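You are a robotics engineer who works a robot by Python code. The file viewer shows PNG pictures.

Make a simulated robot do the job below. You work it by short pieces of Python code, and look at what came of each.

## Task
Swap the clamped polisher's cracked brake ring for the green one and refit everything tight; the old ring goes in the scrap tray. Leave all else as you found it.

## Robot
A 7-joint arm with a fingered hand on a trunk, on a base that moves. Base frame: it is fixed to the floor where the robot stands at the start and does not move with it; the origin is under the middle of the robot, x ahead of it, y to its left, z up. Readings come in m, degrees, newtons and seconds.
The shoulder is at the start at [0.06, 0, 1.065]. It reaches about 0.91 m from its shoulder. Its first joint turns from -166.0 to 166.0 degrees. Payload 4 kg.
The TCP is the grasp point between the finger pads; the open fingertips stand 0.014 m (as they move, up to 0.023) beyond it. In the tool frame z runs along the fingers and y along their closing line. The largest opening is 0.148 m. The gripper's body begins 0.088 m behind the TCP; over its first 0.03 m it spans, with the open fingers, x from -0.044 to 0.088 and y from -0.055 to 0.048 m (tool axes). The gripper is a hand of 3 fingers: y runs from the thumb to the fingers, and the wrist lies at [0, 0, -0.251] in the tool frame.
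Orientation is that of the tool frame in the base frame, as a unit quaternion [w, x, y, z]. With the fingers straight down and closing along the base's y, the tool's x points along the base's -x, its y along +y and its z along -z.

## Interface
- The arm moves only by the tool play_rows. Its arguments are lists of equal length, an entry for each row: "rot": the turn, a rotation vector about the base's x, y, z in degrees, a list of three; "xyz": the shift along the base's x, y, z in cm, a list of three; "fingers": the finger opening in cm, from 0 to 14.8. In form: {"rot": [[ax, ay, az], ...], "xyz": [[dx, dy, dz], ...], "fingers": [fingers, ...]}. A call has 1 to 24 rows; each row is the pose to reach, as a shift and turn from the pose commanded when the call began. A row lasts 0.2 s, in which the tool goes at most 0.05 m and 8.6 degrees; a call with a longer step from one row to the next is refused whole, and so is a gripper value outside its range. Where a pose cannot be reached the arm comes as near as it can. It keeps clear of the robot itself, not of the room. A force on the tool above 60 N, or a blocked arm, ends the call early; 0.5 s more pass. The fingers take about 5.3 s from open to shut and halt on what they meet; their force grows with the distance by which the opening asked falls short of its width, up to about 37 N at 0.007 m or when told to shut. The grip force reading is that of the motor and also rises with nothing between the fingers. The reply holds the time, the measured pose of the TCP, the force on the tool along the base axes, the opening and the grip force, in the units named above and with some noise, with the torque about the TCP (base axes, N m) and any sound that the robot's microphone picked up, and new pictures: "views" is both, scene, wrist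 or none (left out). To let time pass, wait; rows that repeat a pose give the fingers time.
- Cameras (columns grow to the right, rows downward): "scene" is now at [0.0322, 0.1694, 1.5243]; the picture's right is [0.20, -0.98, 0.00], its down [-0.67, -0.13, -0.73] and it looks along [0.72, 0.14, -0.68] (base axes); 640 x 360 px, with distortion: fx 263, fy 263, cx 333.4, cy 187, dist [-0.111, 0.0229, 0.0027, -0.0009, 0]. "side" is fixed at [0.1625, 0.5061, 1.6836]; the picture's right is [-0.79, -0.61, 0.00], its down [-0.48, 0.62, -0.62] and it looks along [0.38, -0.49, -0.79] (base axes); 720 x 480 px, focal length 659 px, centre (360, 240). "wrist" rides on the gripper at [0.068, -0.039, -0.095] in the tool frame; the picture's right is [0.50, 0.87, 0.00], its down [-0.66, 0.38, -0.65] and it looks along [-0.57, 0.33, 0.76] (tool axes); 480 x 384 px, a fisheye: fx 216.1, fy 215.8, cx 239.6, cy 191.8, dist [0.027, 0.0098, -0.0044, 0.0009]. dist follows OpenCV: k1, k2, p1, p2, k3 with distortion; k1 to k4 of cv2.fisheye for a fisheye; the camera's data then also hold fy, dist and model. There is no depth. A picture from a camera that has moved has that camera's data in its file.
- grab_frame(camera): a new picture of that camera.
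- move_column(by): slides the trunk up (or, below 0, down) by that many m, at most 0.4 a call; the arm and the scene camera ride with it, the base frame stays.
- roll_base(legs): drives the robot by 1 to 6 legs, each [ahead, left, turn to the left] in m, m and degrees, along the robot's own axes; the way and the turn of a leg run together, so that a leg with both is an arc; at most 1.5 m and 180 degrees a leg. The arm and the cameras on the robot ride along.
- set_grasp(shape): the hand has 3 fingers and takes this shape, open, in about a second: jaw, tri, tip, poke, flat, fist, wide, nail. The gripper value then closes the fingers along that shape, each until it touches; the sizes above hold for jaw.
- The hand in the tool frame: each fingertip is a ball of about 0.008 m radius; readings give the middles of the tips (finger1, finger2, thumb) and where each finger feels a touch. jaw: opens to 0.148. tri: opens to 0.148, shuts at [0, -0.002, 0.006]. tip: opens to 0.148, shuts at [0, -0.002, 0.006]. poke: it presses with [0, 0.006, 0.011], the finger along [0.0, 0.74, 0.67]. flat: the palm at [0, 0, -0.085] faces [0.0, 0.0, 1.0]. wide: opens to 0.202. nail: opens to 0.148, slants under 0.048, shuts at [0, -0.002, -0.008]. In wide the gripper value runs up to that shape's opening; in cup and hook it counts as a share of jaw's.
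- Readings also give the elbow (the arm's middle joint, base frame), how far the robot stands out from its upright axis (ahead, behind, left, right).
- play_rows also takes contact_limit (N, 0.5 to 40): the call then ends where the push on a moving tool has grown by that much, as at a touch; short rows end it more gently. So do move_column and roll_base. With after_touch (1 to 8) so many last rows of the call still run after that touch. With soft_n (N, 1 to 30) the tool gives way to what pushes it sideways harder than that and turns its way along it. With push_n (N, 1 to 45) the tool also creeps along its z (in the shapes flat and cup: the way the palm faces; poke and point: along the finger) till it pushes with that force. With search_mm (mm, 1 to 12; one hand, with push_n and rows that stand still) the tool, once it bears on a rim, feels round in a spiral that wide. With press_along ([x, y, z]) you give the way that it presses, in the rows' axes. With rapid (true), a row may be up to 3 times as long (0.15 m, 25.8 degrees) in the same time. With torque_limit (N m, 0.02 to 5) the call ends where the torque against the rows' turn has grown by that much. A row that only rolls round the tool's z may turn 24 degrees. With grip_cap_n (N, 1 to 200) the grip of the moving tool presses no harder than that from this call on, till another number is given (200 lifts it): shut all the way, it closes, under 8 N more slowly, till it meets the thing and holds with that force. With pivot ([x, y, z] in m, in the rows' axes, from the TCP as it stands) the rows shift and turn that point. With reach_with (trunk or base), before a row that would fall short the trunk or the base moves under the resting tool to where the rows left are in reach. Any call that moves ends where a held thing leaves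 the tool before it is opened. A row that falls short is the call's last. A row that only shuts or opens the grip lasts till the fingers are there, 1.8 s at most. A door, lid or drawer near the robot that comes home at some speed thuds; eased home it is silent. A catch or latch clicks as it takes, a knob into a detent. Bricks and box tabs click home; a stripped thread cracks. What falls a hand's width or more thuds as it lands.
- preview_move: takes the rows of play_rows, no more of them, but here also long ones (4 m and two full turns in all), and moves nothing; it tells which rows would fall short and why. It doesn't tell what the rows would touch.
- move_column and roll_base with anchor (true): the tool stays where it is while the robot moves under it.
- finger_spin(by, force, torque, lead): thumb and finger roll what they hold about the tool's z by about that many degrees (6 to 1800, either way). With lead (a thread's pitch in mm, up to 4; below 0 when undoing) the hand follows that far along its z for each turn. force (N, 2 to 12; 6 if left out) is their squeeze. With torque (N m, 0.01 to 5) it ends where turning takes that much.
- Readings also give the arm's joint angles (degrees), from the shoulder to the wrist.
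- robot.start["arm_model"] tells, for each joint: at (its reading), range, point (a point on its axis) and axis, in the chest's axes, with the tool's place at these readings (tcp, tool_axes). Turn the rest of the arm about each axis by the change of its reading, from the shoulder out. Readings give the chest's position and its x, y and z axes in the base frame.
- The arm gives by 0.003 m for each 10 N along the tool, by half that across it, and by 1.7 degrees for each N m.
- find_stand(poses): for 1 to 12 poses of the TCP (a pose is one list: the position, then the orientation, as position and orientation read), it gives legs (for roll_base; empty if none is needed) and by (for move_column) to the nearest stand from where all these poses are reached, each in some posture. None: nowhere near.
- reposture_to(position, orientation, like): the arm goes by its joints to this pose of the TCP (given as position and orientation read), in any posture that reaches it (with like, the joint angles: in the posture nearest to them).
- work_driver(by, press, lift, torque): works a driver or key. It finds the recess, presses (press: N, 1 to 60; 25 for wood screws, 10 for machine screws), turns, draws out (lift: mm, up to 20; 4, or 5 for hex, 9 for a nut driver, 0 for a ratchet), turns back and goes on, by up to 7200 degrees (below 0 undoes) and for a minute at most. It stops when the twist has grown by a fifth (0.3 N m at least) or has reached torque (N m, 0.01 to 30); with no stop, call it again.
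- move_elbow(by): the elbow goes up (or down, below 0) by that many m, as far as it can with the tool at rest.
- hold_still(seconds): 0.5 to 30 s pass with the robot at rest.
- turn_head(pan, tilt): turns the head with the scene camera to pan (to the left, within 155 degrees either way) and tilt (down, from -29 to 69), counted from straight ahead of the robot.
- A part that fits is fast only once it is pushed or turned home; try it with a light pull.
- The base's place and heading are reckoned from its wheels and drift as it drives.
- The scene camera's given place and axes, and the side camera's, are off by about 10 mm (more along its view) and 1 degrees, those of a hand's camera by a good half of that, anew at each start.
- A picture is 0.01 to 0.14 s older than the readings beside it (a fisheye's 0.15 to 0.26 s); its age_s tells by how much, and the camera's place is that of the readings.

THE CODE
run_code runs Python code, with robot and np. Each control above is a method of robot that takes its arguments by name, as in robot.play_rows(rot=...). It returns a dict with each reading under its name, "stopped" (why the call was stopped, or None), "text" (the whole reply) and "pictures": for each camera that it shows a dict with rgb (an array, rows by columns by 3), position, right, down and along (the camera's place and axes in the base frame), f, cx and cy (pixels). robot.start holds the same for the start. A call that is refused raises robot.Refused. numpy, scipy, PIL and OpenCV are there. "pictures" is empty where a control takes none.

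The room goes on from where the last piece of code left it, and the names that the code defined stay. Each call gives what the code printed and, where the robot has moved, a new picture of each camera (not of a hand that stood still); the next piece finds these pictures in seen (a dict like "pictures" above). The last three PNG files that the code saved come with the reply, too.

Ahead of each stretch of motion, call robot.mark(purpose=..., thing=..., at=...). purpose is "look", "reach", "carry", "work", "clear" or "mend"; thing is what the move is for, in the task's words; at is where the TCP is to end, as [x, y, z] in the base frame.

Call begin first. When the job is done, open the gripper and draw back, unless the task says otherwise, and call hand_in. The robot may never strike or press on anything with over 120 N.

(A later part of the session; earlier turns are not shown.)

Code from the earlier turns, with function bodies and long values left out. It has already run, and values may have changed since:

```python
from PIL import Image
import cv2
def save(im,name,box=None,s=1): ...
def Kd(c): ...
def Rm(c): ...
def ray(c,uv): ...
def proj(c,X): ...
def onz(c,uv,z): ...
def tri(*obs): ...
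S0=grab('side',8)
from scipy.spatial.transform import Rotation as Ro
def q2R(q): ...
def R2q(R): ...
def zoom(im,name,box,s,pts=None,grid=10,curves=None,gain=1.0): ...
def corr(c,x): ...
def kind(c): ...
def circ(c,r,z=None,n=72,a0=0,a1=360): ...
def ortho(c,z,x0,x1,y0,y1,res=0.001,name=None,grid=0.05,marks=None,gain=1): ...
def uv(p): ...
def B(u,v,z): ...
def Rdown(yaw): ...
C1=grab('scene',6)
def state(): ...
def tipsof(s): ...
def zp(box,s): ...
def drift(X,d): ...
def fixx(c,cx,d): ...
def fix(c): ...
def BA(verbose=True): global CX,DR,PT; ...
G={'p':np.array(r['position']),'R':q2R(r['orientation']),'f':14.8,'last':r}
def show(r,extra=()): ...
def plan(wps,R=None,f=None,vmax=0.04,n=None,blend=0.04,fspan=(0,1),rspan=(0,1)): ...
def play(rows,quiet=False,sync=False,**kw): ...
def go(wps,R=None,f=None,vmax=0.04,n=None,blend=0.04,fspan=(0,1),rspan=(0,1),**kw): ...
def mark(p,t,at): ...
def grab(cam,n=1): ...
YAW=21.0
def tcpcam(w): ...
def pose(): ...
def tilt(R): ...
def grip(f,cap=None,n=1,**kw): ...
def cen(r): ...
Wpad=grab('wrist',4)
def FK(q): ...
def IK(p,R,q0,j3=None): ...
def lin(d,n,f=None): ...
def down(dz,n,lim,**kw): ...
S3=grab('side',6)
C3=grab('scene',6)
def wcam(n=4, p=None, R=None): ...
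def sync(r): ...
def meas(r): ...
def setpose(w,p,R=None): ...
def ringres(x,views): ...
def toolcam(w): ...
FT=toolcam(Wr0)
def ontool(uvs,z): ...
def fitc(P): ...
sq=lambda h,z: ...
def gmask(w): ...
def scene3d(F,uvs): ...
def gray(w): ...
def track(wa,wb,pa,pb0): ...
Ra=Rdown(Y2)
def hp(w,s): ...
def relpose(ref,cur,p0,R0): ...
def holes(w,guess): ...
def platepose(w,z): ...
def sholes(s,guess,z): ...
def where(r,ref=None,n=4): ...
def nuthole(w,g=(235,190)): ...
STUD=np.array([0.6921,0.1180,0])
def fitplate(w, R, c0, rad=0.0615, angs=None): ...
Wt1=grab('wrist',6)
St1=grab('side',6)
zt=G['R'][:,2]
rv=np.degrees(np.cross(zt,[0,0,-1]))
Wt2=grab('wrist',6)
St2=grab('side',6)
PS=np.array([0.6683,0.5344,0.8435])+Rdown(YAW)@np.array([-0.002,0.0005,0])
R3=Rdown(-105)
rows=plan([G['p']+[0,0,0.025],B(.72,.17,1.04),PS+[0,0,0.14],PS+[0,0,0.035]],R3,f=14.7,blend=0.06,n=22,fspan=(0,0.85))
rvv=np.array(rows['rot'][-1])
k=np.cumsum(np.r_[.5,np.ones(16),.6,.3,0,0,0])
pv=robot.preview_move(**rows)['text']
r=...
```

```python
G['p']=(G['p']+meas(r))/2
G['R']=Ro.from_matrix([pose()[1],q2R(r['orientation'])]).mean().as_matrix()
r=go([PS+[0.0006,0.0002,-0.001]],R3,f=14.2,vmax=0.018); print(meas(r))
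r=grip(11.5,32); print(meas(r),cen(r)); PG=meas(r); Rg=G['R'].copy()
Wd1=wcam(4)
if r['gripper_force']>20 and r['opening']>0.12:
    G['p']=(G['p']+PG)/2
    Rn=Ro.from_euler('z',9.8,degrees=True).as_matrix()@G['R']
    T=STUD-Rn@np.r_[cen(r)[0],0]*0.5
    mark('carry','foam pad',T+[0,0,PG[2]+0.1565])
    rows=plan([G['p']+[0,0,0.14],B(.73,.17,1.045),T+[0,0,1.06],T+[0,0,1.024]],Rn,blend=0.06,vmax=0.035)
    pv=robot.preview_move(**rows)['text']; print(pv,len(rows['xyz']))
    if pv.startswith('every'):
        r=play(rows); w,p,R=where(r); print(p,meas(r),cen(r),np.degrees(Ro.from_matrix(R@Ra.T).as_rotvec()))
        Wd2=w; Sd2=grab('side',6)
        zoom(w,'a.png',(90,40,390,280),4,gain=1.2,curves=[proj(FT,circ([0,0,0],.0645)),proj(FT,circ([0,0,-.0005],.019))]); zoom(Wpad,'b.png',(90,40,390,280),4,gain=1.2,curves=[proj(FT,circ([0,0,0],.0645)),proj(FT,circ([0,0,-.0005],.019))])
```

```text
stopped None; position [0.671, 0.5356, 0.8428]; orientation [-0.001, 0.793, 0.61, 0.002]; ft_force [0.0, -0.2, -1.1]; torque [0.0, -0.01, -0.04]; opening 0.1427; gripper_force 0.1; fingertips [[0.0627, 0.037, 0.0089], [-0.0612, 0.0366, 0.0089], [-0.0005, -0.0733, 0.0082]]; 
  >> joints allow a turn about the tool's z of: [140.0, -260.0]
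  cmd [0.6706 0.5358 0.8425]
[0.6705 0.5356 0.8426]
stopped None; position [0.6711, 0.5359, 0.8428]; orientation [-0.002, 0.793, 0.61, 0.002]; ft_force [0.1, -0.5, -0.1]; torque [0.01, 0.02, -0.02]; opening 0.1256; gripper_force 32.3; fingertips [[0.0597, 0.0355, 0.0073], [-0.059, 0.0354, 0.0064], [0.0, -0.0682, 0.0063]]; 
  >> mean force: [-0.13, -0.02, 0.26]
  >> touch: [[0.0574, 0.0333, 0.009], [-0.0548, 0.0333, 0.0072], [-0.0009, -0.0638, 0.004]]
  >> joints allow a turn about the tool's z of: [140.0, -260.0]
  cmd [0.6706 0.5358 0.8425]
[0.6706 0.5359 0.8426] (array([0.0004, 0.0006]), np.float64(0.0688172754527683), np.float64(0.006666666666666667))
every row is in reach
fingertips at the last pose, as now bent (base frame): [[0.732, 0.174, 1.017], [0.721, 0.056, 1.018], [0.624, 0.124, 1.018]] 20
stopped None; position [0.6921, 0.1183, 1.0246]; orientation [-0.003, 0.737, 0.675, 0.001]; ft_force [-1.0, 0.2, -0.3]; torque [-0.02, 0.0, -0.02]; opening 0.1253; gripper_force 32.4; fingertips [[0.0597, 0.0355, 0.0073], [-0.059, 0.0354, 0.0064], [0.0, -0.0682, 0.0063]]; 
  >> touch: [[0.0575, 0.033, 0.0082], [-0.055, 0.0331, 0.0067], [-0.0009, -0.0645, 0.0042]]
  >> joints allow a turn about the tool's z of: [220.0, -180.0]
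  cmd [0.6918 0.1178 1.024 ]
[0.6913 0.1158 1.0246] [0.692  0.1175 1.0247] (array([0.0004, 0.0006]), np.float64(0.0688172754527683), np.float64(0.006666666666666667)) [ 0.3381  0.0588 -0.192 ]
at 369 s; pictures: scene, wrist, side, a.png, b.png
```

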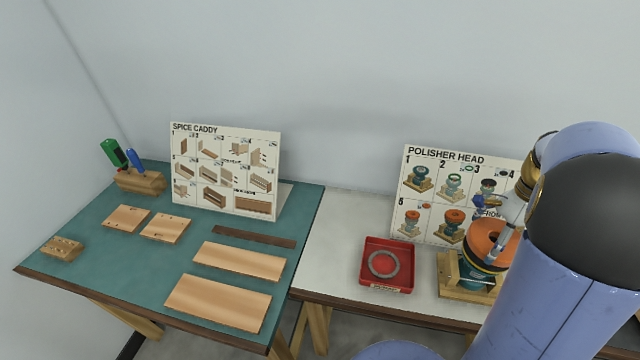

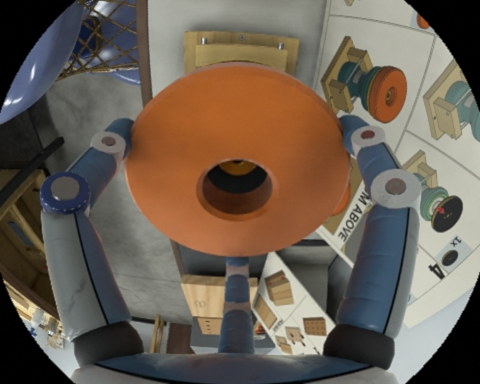

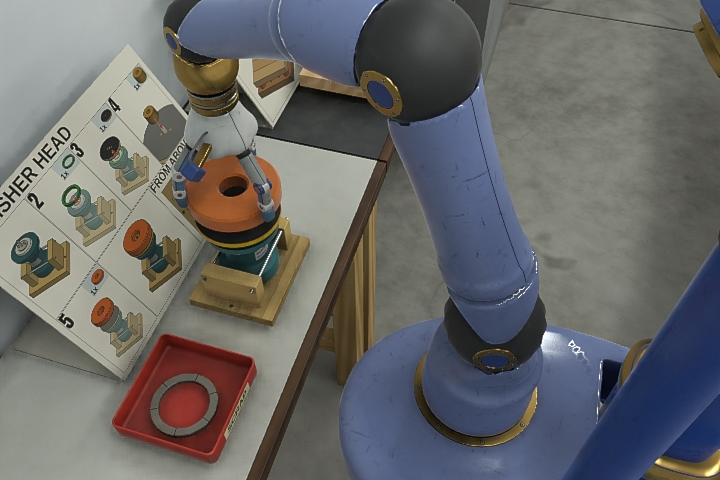

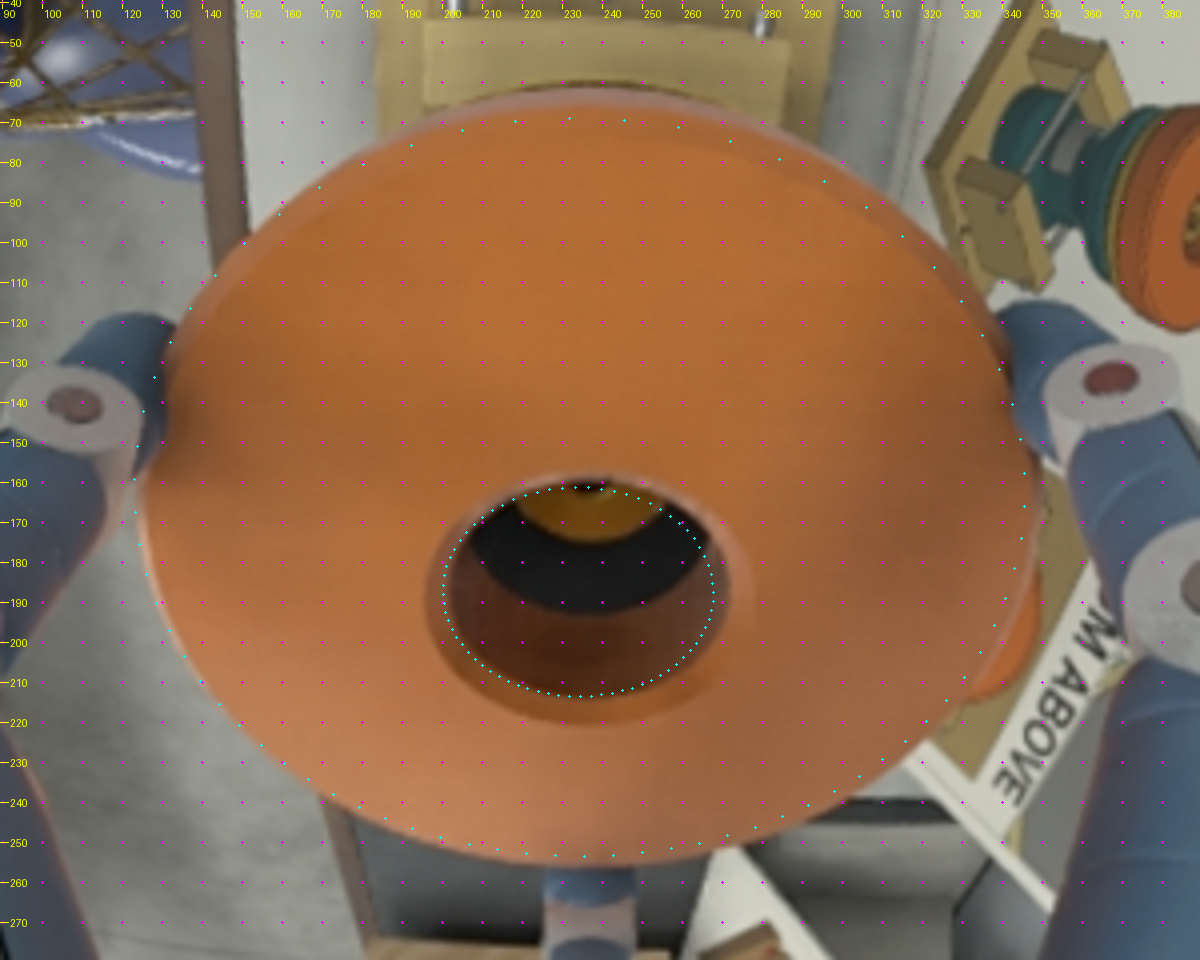

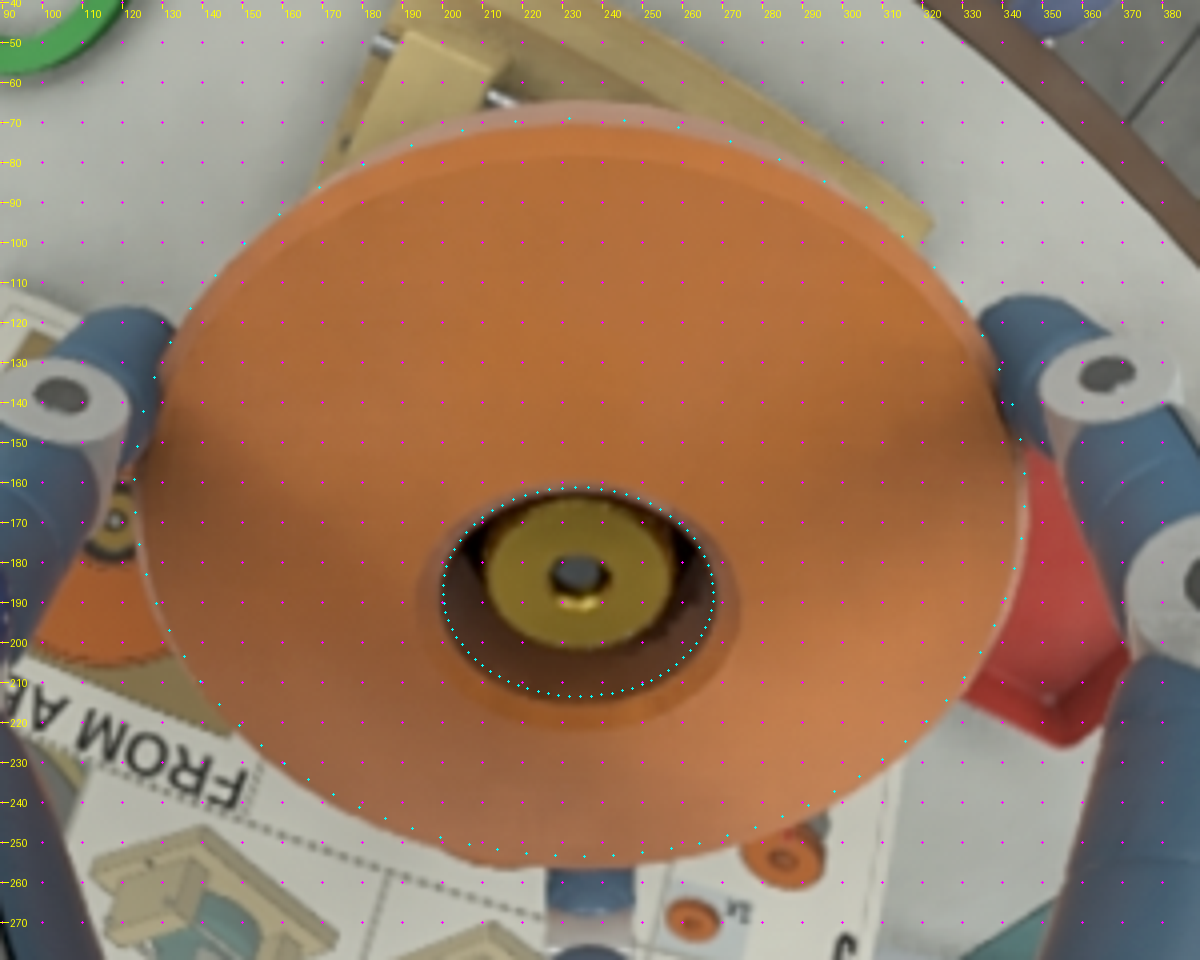

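```python
r=down(0.030,10,4); w,p,R=where(r); print(p,meas(r))
Sd3=grab('side',6)
zoom(w,'a.png',(180,140,300,240),8,gain=1.2)
Image.fromarray(np.hstack([cv2.resize(x['rgb'][160:262,186:286],None,fx=7,fy=7,interpolation=cv2.INTER_CUBIC) for x in(S0,Sd3)])).save('b.png')
```

```text
stopped stopped in row 10: the force on the tool changed by as much as was asked; the commanded pose now lies on the row's line, as far along as the tool got; position [0.6905, 0.1175, 1.0008]; orientation [-0.002, 0.738, 0.675, 0.002]; ft_force [-4.0, 1.4, -1.1]; torque [-0.04, -0.07, -0.03]; opening 0.1249; gripper_force 31.6; fingertips [[0.0597, 0.0355, 0.0073], [-0.059, 0.0354, 0.0064], [0.0, -0.0682, 0.0063]]; 
  >> touch: [[0.0575, 0.0333, 0.0077], [-0.0555, 0.0329, 0.007], [-0.0005, -0.0626, 0.0038]]
  >> joints allow a turn about the tool's z of: [220.0, -180.0]
  >> heard: snap
  >> stopped in row 10: the force on the tool changed by as much as was asked; the commanded pose now lies on the row's line, as far along as the tool got
  cmd [0.6905 0.1175 1.0008]
[0.691  0.1175 0.9996] [0.6908 0.1175 1.0002]
at 371 s; pictures: scene, wrist, side, a.png, b.png
```

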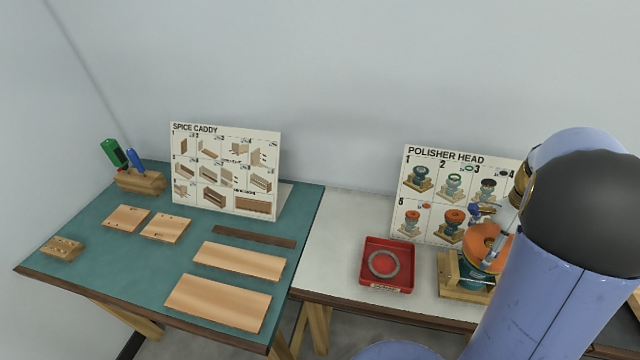

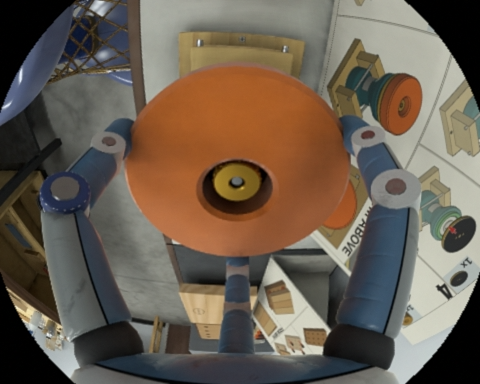

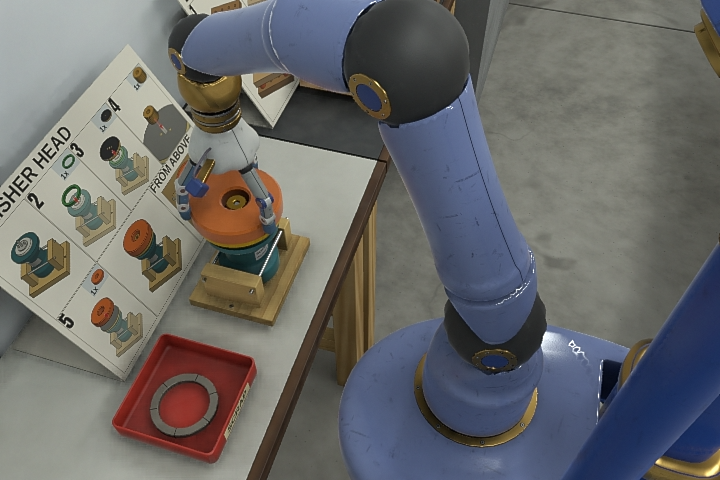

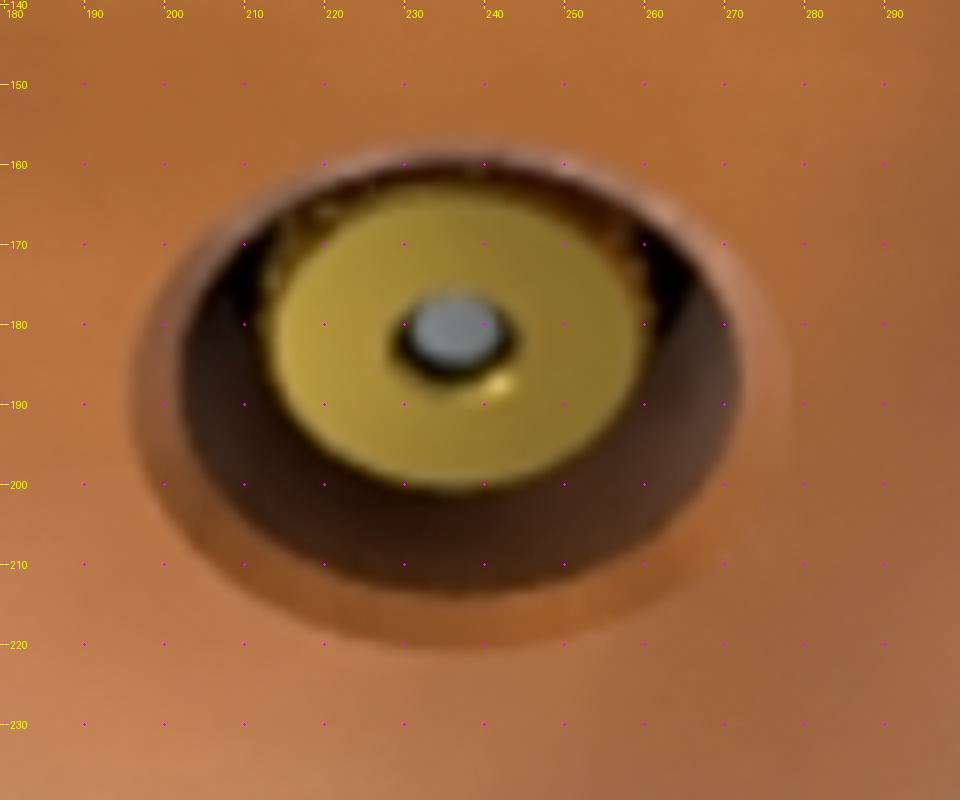

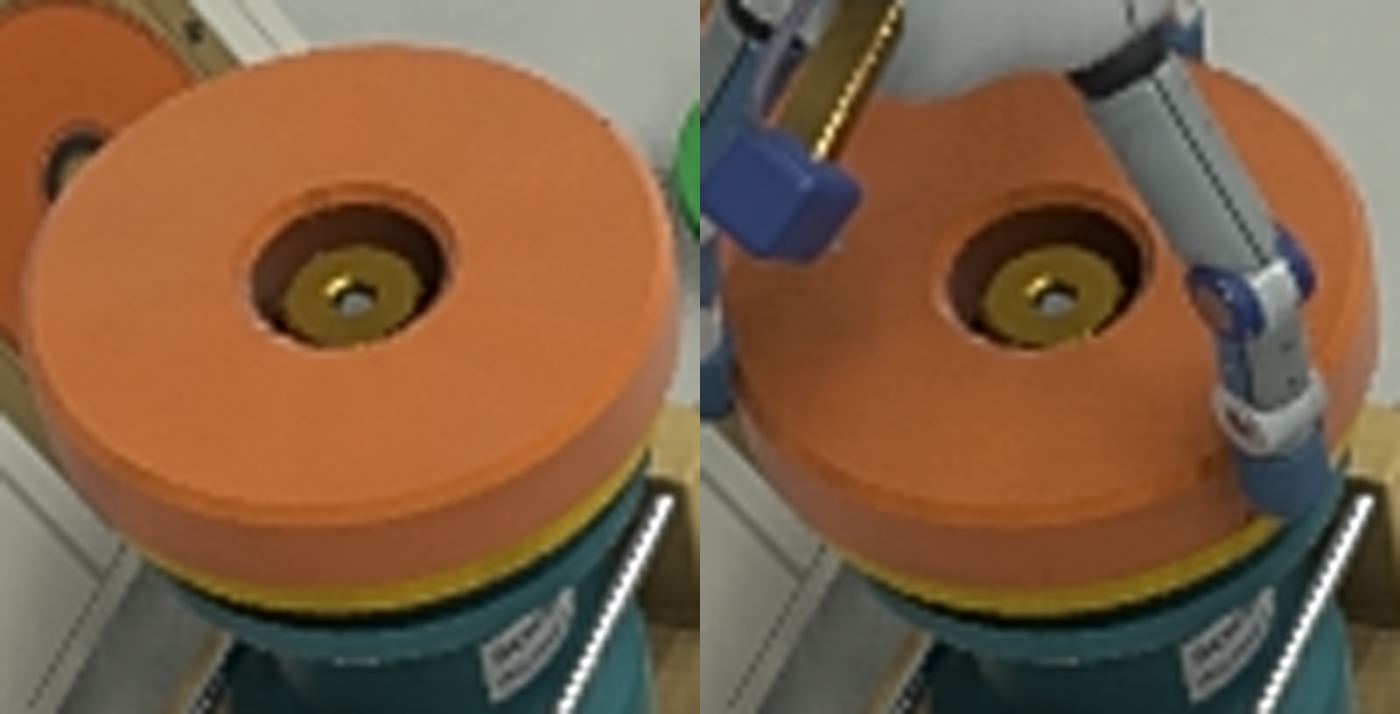

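```python
mark('work','foam pad',[0.691,0.1175,0.999])
r=play(dict(rot=[[0,0,0]]*4,xyz=[[-0.05,0.02,0]]*4,fingers=[G['f']]*4),push_n=12); print(meas(r))
fz=r['ft_force'][2]
r=play(lin([0,0,max(fz,0)*0.00028],2)); print(meas(r))
for i in range(4):
    if r['ft_force'][2]<-2.8 or 'pop' in r['text']: break
    r=play(lin([0,0,np.clip((r['ft_force'][2]+3.5)*0.0003,0.0006,0.0015)],1)); print(meas(r))
w,p,R=where(r); print(p)
Sd4=grab('side',6)
Image.fromarray(np.hstack([cv2.resize(x['rgb'][160:262,186:286],None,fx=7,fy=7,interpolation=cv2.INTER_CUBIC) for x in(Sd3,Sd4)])).save('b.png')
```

```text
stopped None; position [0.6914, 0.1186, 0.9995]; orientation [-0.002, 0.738, 0.675, 0.002]; ft_force [-3.2, 2.2, 13.9]; torque [0.0, 0.02, -0.04]; opening 0.1248; gripper_force 31.4; fingertips [[0.0597, 0.0355, 0.0073], [-0.059, 0.0354, 0.0064], [0.0, -0.0682, 0.0063]]; 
  >> mean force: [-2.48, 2.14, 12.01]
  >> touch: [[0.0569, 0.0326, 0.0076], [-0.0547, 0.0346, 0.0065], [-0.0018, -0.0625, 0.0046]]
  >> joints allow a turn about the tool's z of: [220.0, -180.0]
  cmd [0.6914 0.1186 0.9995]
[0.6913 0.1178 0.999 ]
stopped None; position [0.6906, 0.1188, 1.0003]; orientation [-0.002, 0.738, 0.675, 0.001]; ft_force [-2.8, 3.7, -0.1]; torque [0.03, -0.06, -0.06]; opening 0.1248; gripper_force 31.9; fingertips [[0.0597, 0.0355, 0.0073], [-0.059, 0.0354, 0.0064], [0.0, -0.0682, 0.0063]]; 
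  >> touch: [[0.0576, 0.0331, 0.0084], [-0.0547, 0.0326, 0.0073], [-0.0008, -0.0644, 0.0039]]
  >> joints allow a turn about the tool's z of: [220.0, -180.0]
  cmd [0.6914 0.1186 1.0034]
[0.6909 0.118  1.    ]
stopped None; position [0.6906, 0.1188, 1.0003]; orientation [-0.002, 0.738, 0.675, 0.001]; ft_force [-3.0, 3.5, 1.1]; torque [0.0, -0.03, -0.08]; opening 0.1248; gripper_force 32.1; fingertips [[0.0597, 0.0355, 0.0073], [-0.059, 0.0354, 0.0064], [0.0, -0.0682, 0.0063]]; 
  >> touch: [[0.0566, 0.0328, 0.0077], [-0.0553, 0.0332, 0.0067], [-0.0013, -0.0636, 0.0044]]
  >> joints allow a turn about the tool's z of: [220.0, -180.0]
  cmd [0.6914 0.1186 1.0044]
[0.6909 0.118  1.    ]
stopped None; position [0.6906, 0.1188, 1.0004]; orientation [-0.002, 0.738, 0.675, 0.001]; ft_force [-3.3, 2.4, -3.1]; torque [-0.01, -0.06, -0.05]; opening 0.1248; gripper_force 32.0; fingertips [[0.0597, 0.0355, 0.0073], [-0.059, 0.0354, 0.0064], [0.0, -0.0682, 0.0063]]; 
  >> touch: [[0.057, 0.0337, 0.0081], [-0.0548, 0.0333, 0.0076], [-0.0008, -0.0643, 0.0037]]
  >> joints allow a turn about the tool's z of: [220.0, -180.0]
  cmd [0.6914 0.1186 1.0058]
[0.691  0.118  1.0001]
[0.6912 0.1174 0.9996]
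at 374 s; pictures: scene, wrist, side, b.png
```

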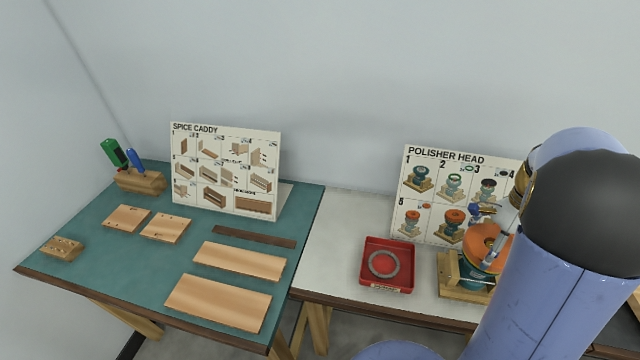

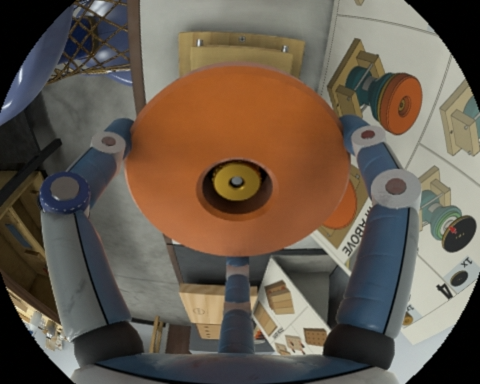

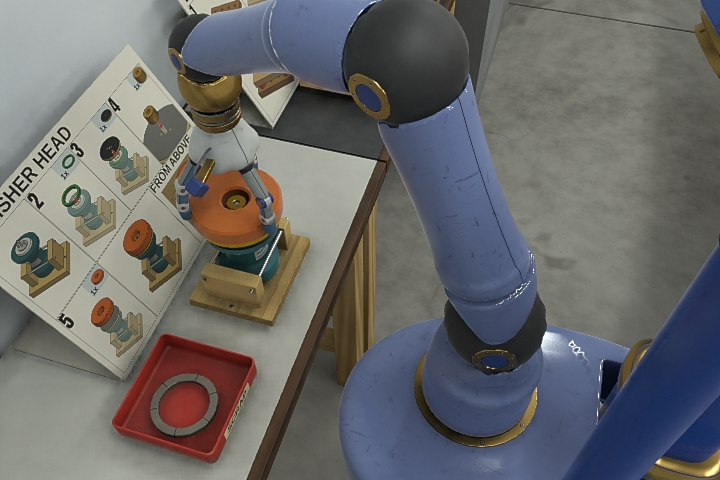

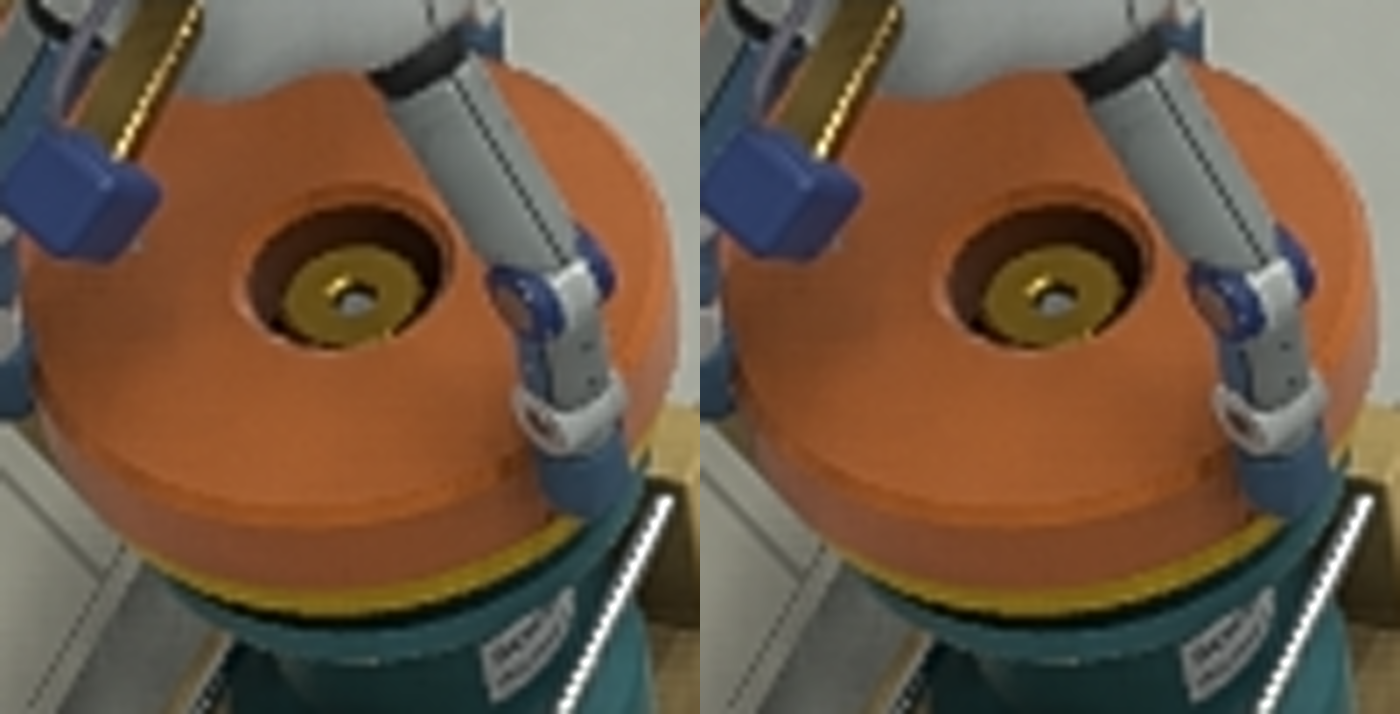

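```python
G['p']=np.array([0.6914,0.1174,1.001])
END=B(.60,-.13,1.13)
mark('clear','foam pad',END)
r=play(dict(rot=[[0,0,0]]*2,xyz=[[0,0.03,-0.08]]*2,fingers=[G['f'],14.8]))
if r['gripper_force']<1 and r['opening']>0.143 and not r.get('touch'):
    r=go([G['p']+[0,0,0.07],END],blend=0.035)
SE=grab('side',8); CE=grab('scene',8)
Image.fromarray(np.hstack([cv2.resize(x['rgb'][150:330,180:340],None,fx=4,fy=4,interpolation=cv2.INTER_CUBIC) for x in(S0,SE)])).save('a.png')
Image.fromarray(np.vstack([np.clip(np.abs(SE['rgb'].astype(int)-S0['rgb'])*3,0,255).astype(np.uint8)[:,:640],np.clip(np.abs(CE['rgb'].astype(int)-C1['rgb'])*3,0,255).astype(np.uint8)])).save('b.png')
```

```text
stopped None; position [0.6914, 0.1169, 0.9999]; orientation [-0.002, 0.737, 0.676, 0.001]; ft_force [-0.1, -0.5, 0.6]; torque [0.03, 0.01, 0.04]; opening 0.1477; gripper_force 0.0; fingertips [[0.0712, 0.0406, 0.0062], [-0.0716, 0.0406, 0.0054], [0.0008, -0.0821, 0.0064]]; 
  >> joints allow a turn about the tool's z of: [220.0, -180.0]
  cmd [0.6914 0.1177 1.0002]
stopped None; position [0.6101, 0.0836, 1.1314]; orientation [-0.002, 0.738, 0.675, 0.002]; ft_force [0.1, 0.9, 0.1]; torque [0.01, 0.01, 0.01]; opening 0.1477; gripper_force 0.0; fingertips [[0.0712, 0.0406, 0.0062], [-0.0716, 0.0406, 0.0054], [0.0008, -0.0821, 0.0064]]; 
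  >> joints allow a turn about the tool's z of: [170.0, -230.0]
  cmd [0.6081 0.0841 1.13  ]
at 377 s; pictures: scene, wrist, side, a.png, b.png
```

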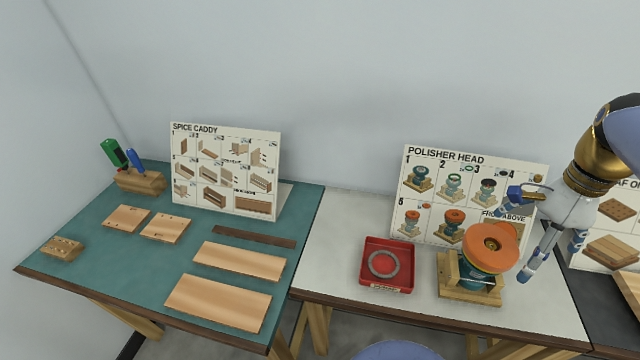

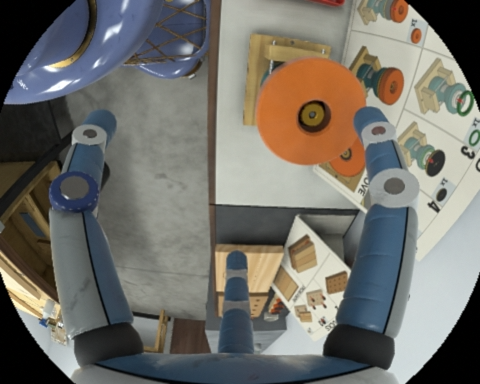

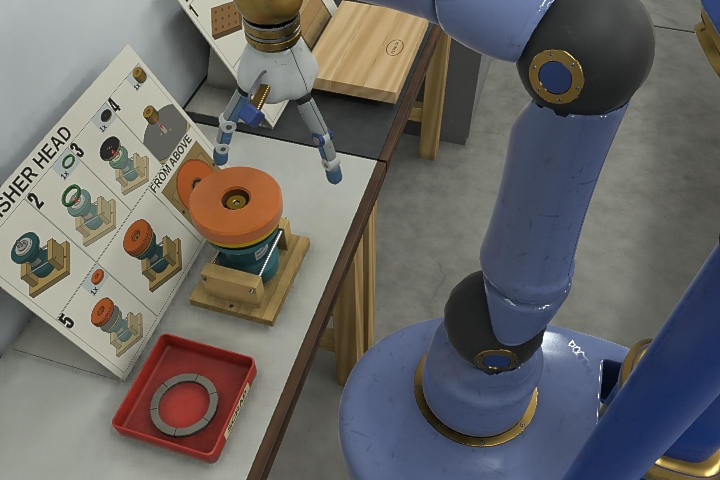

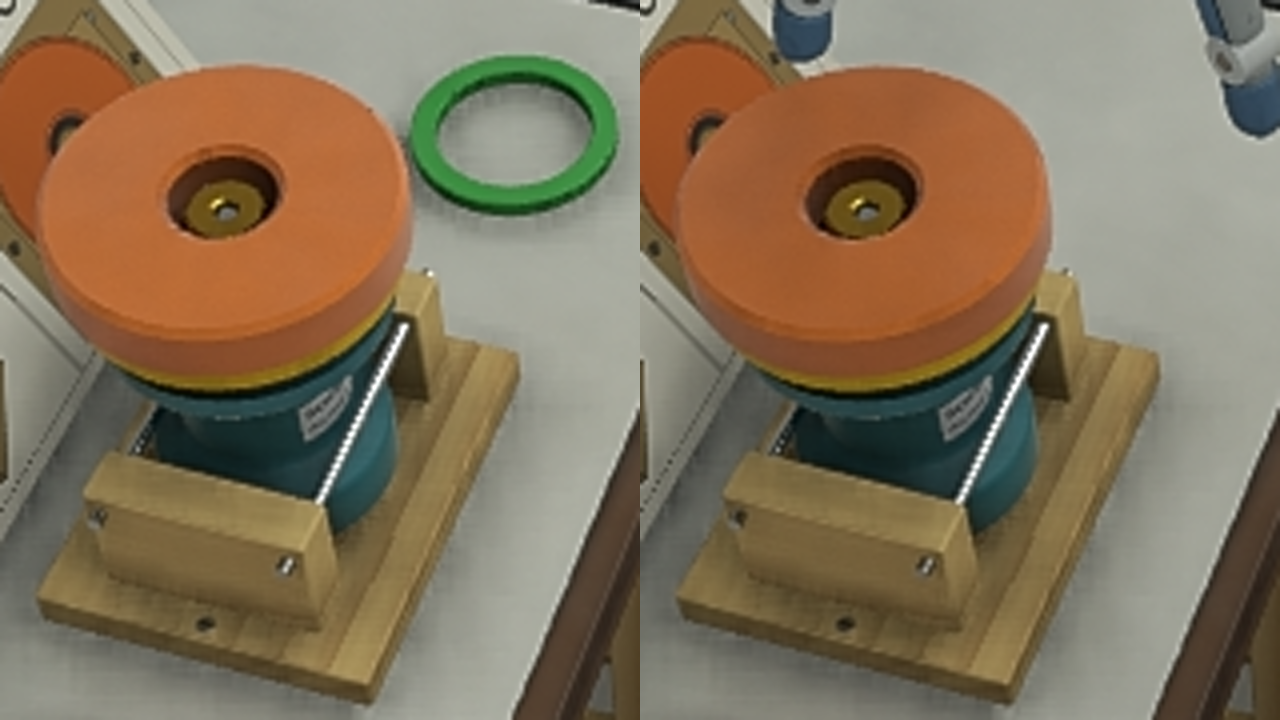

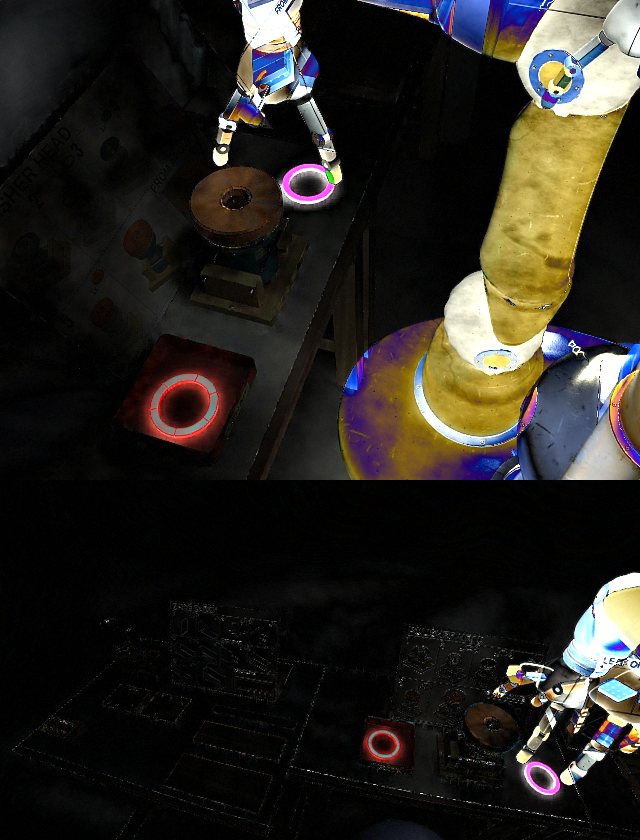

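Request:
hand_in()

```text
Handed in.
```

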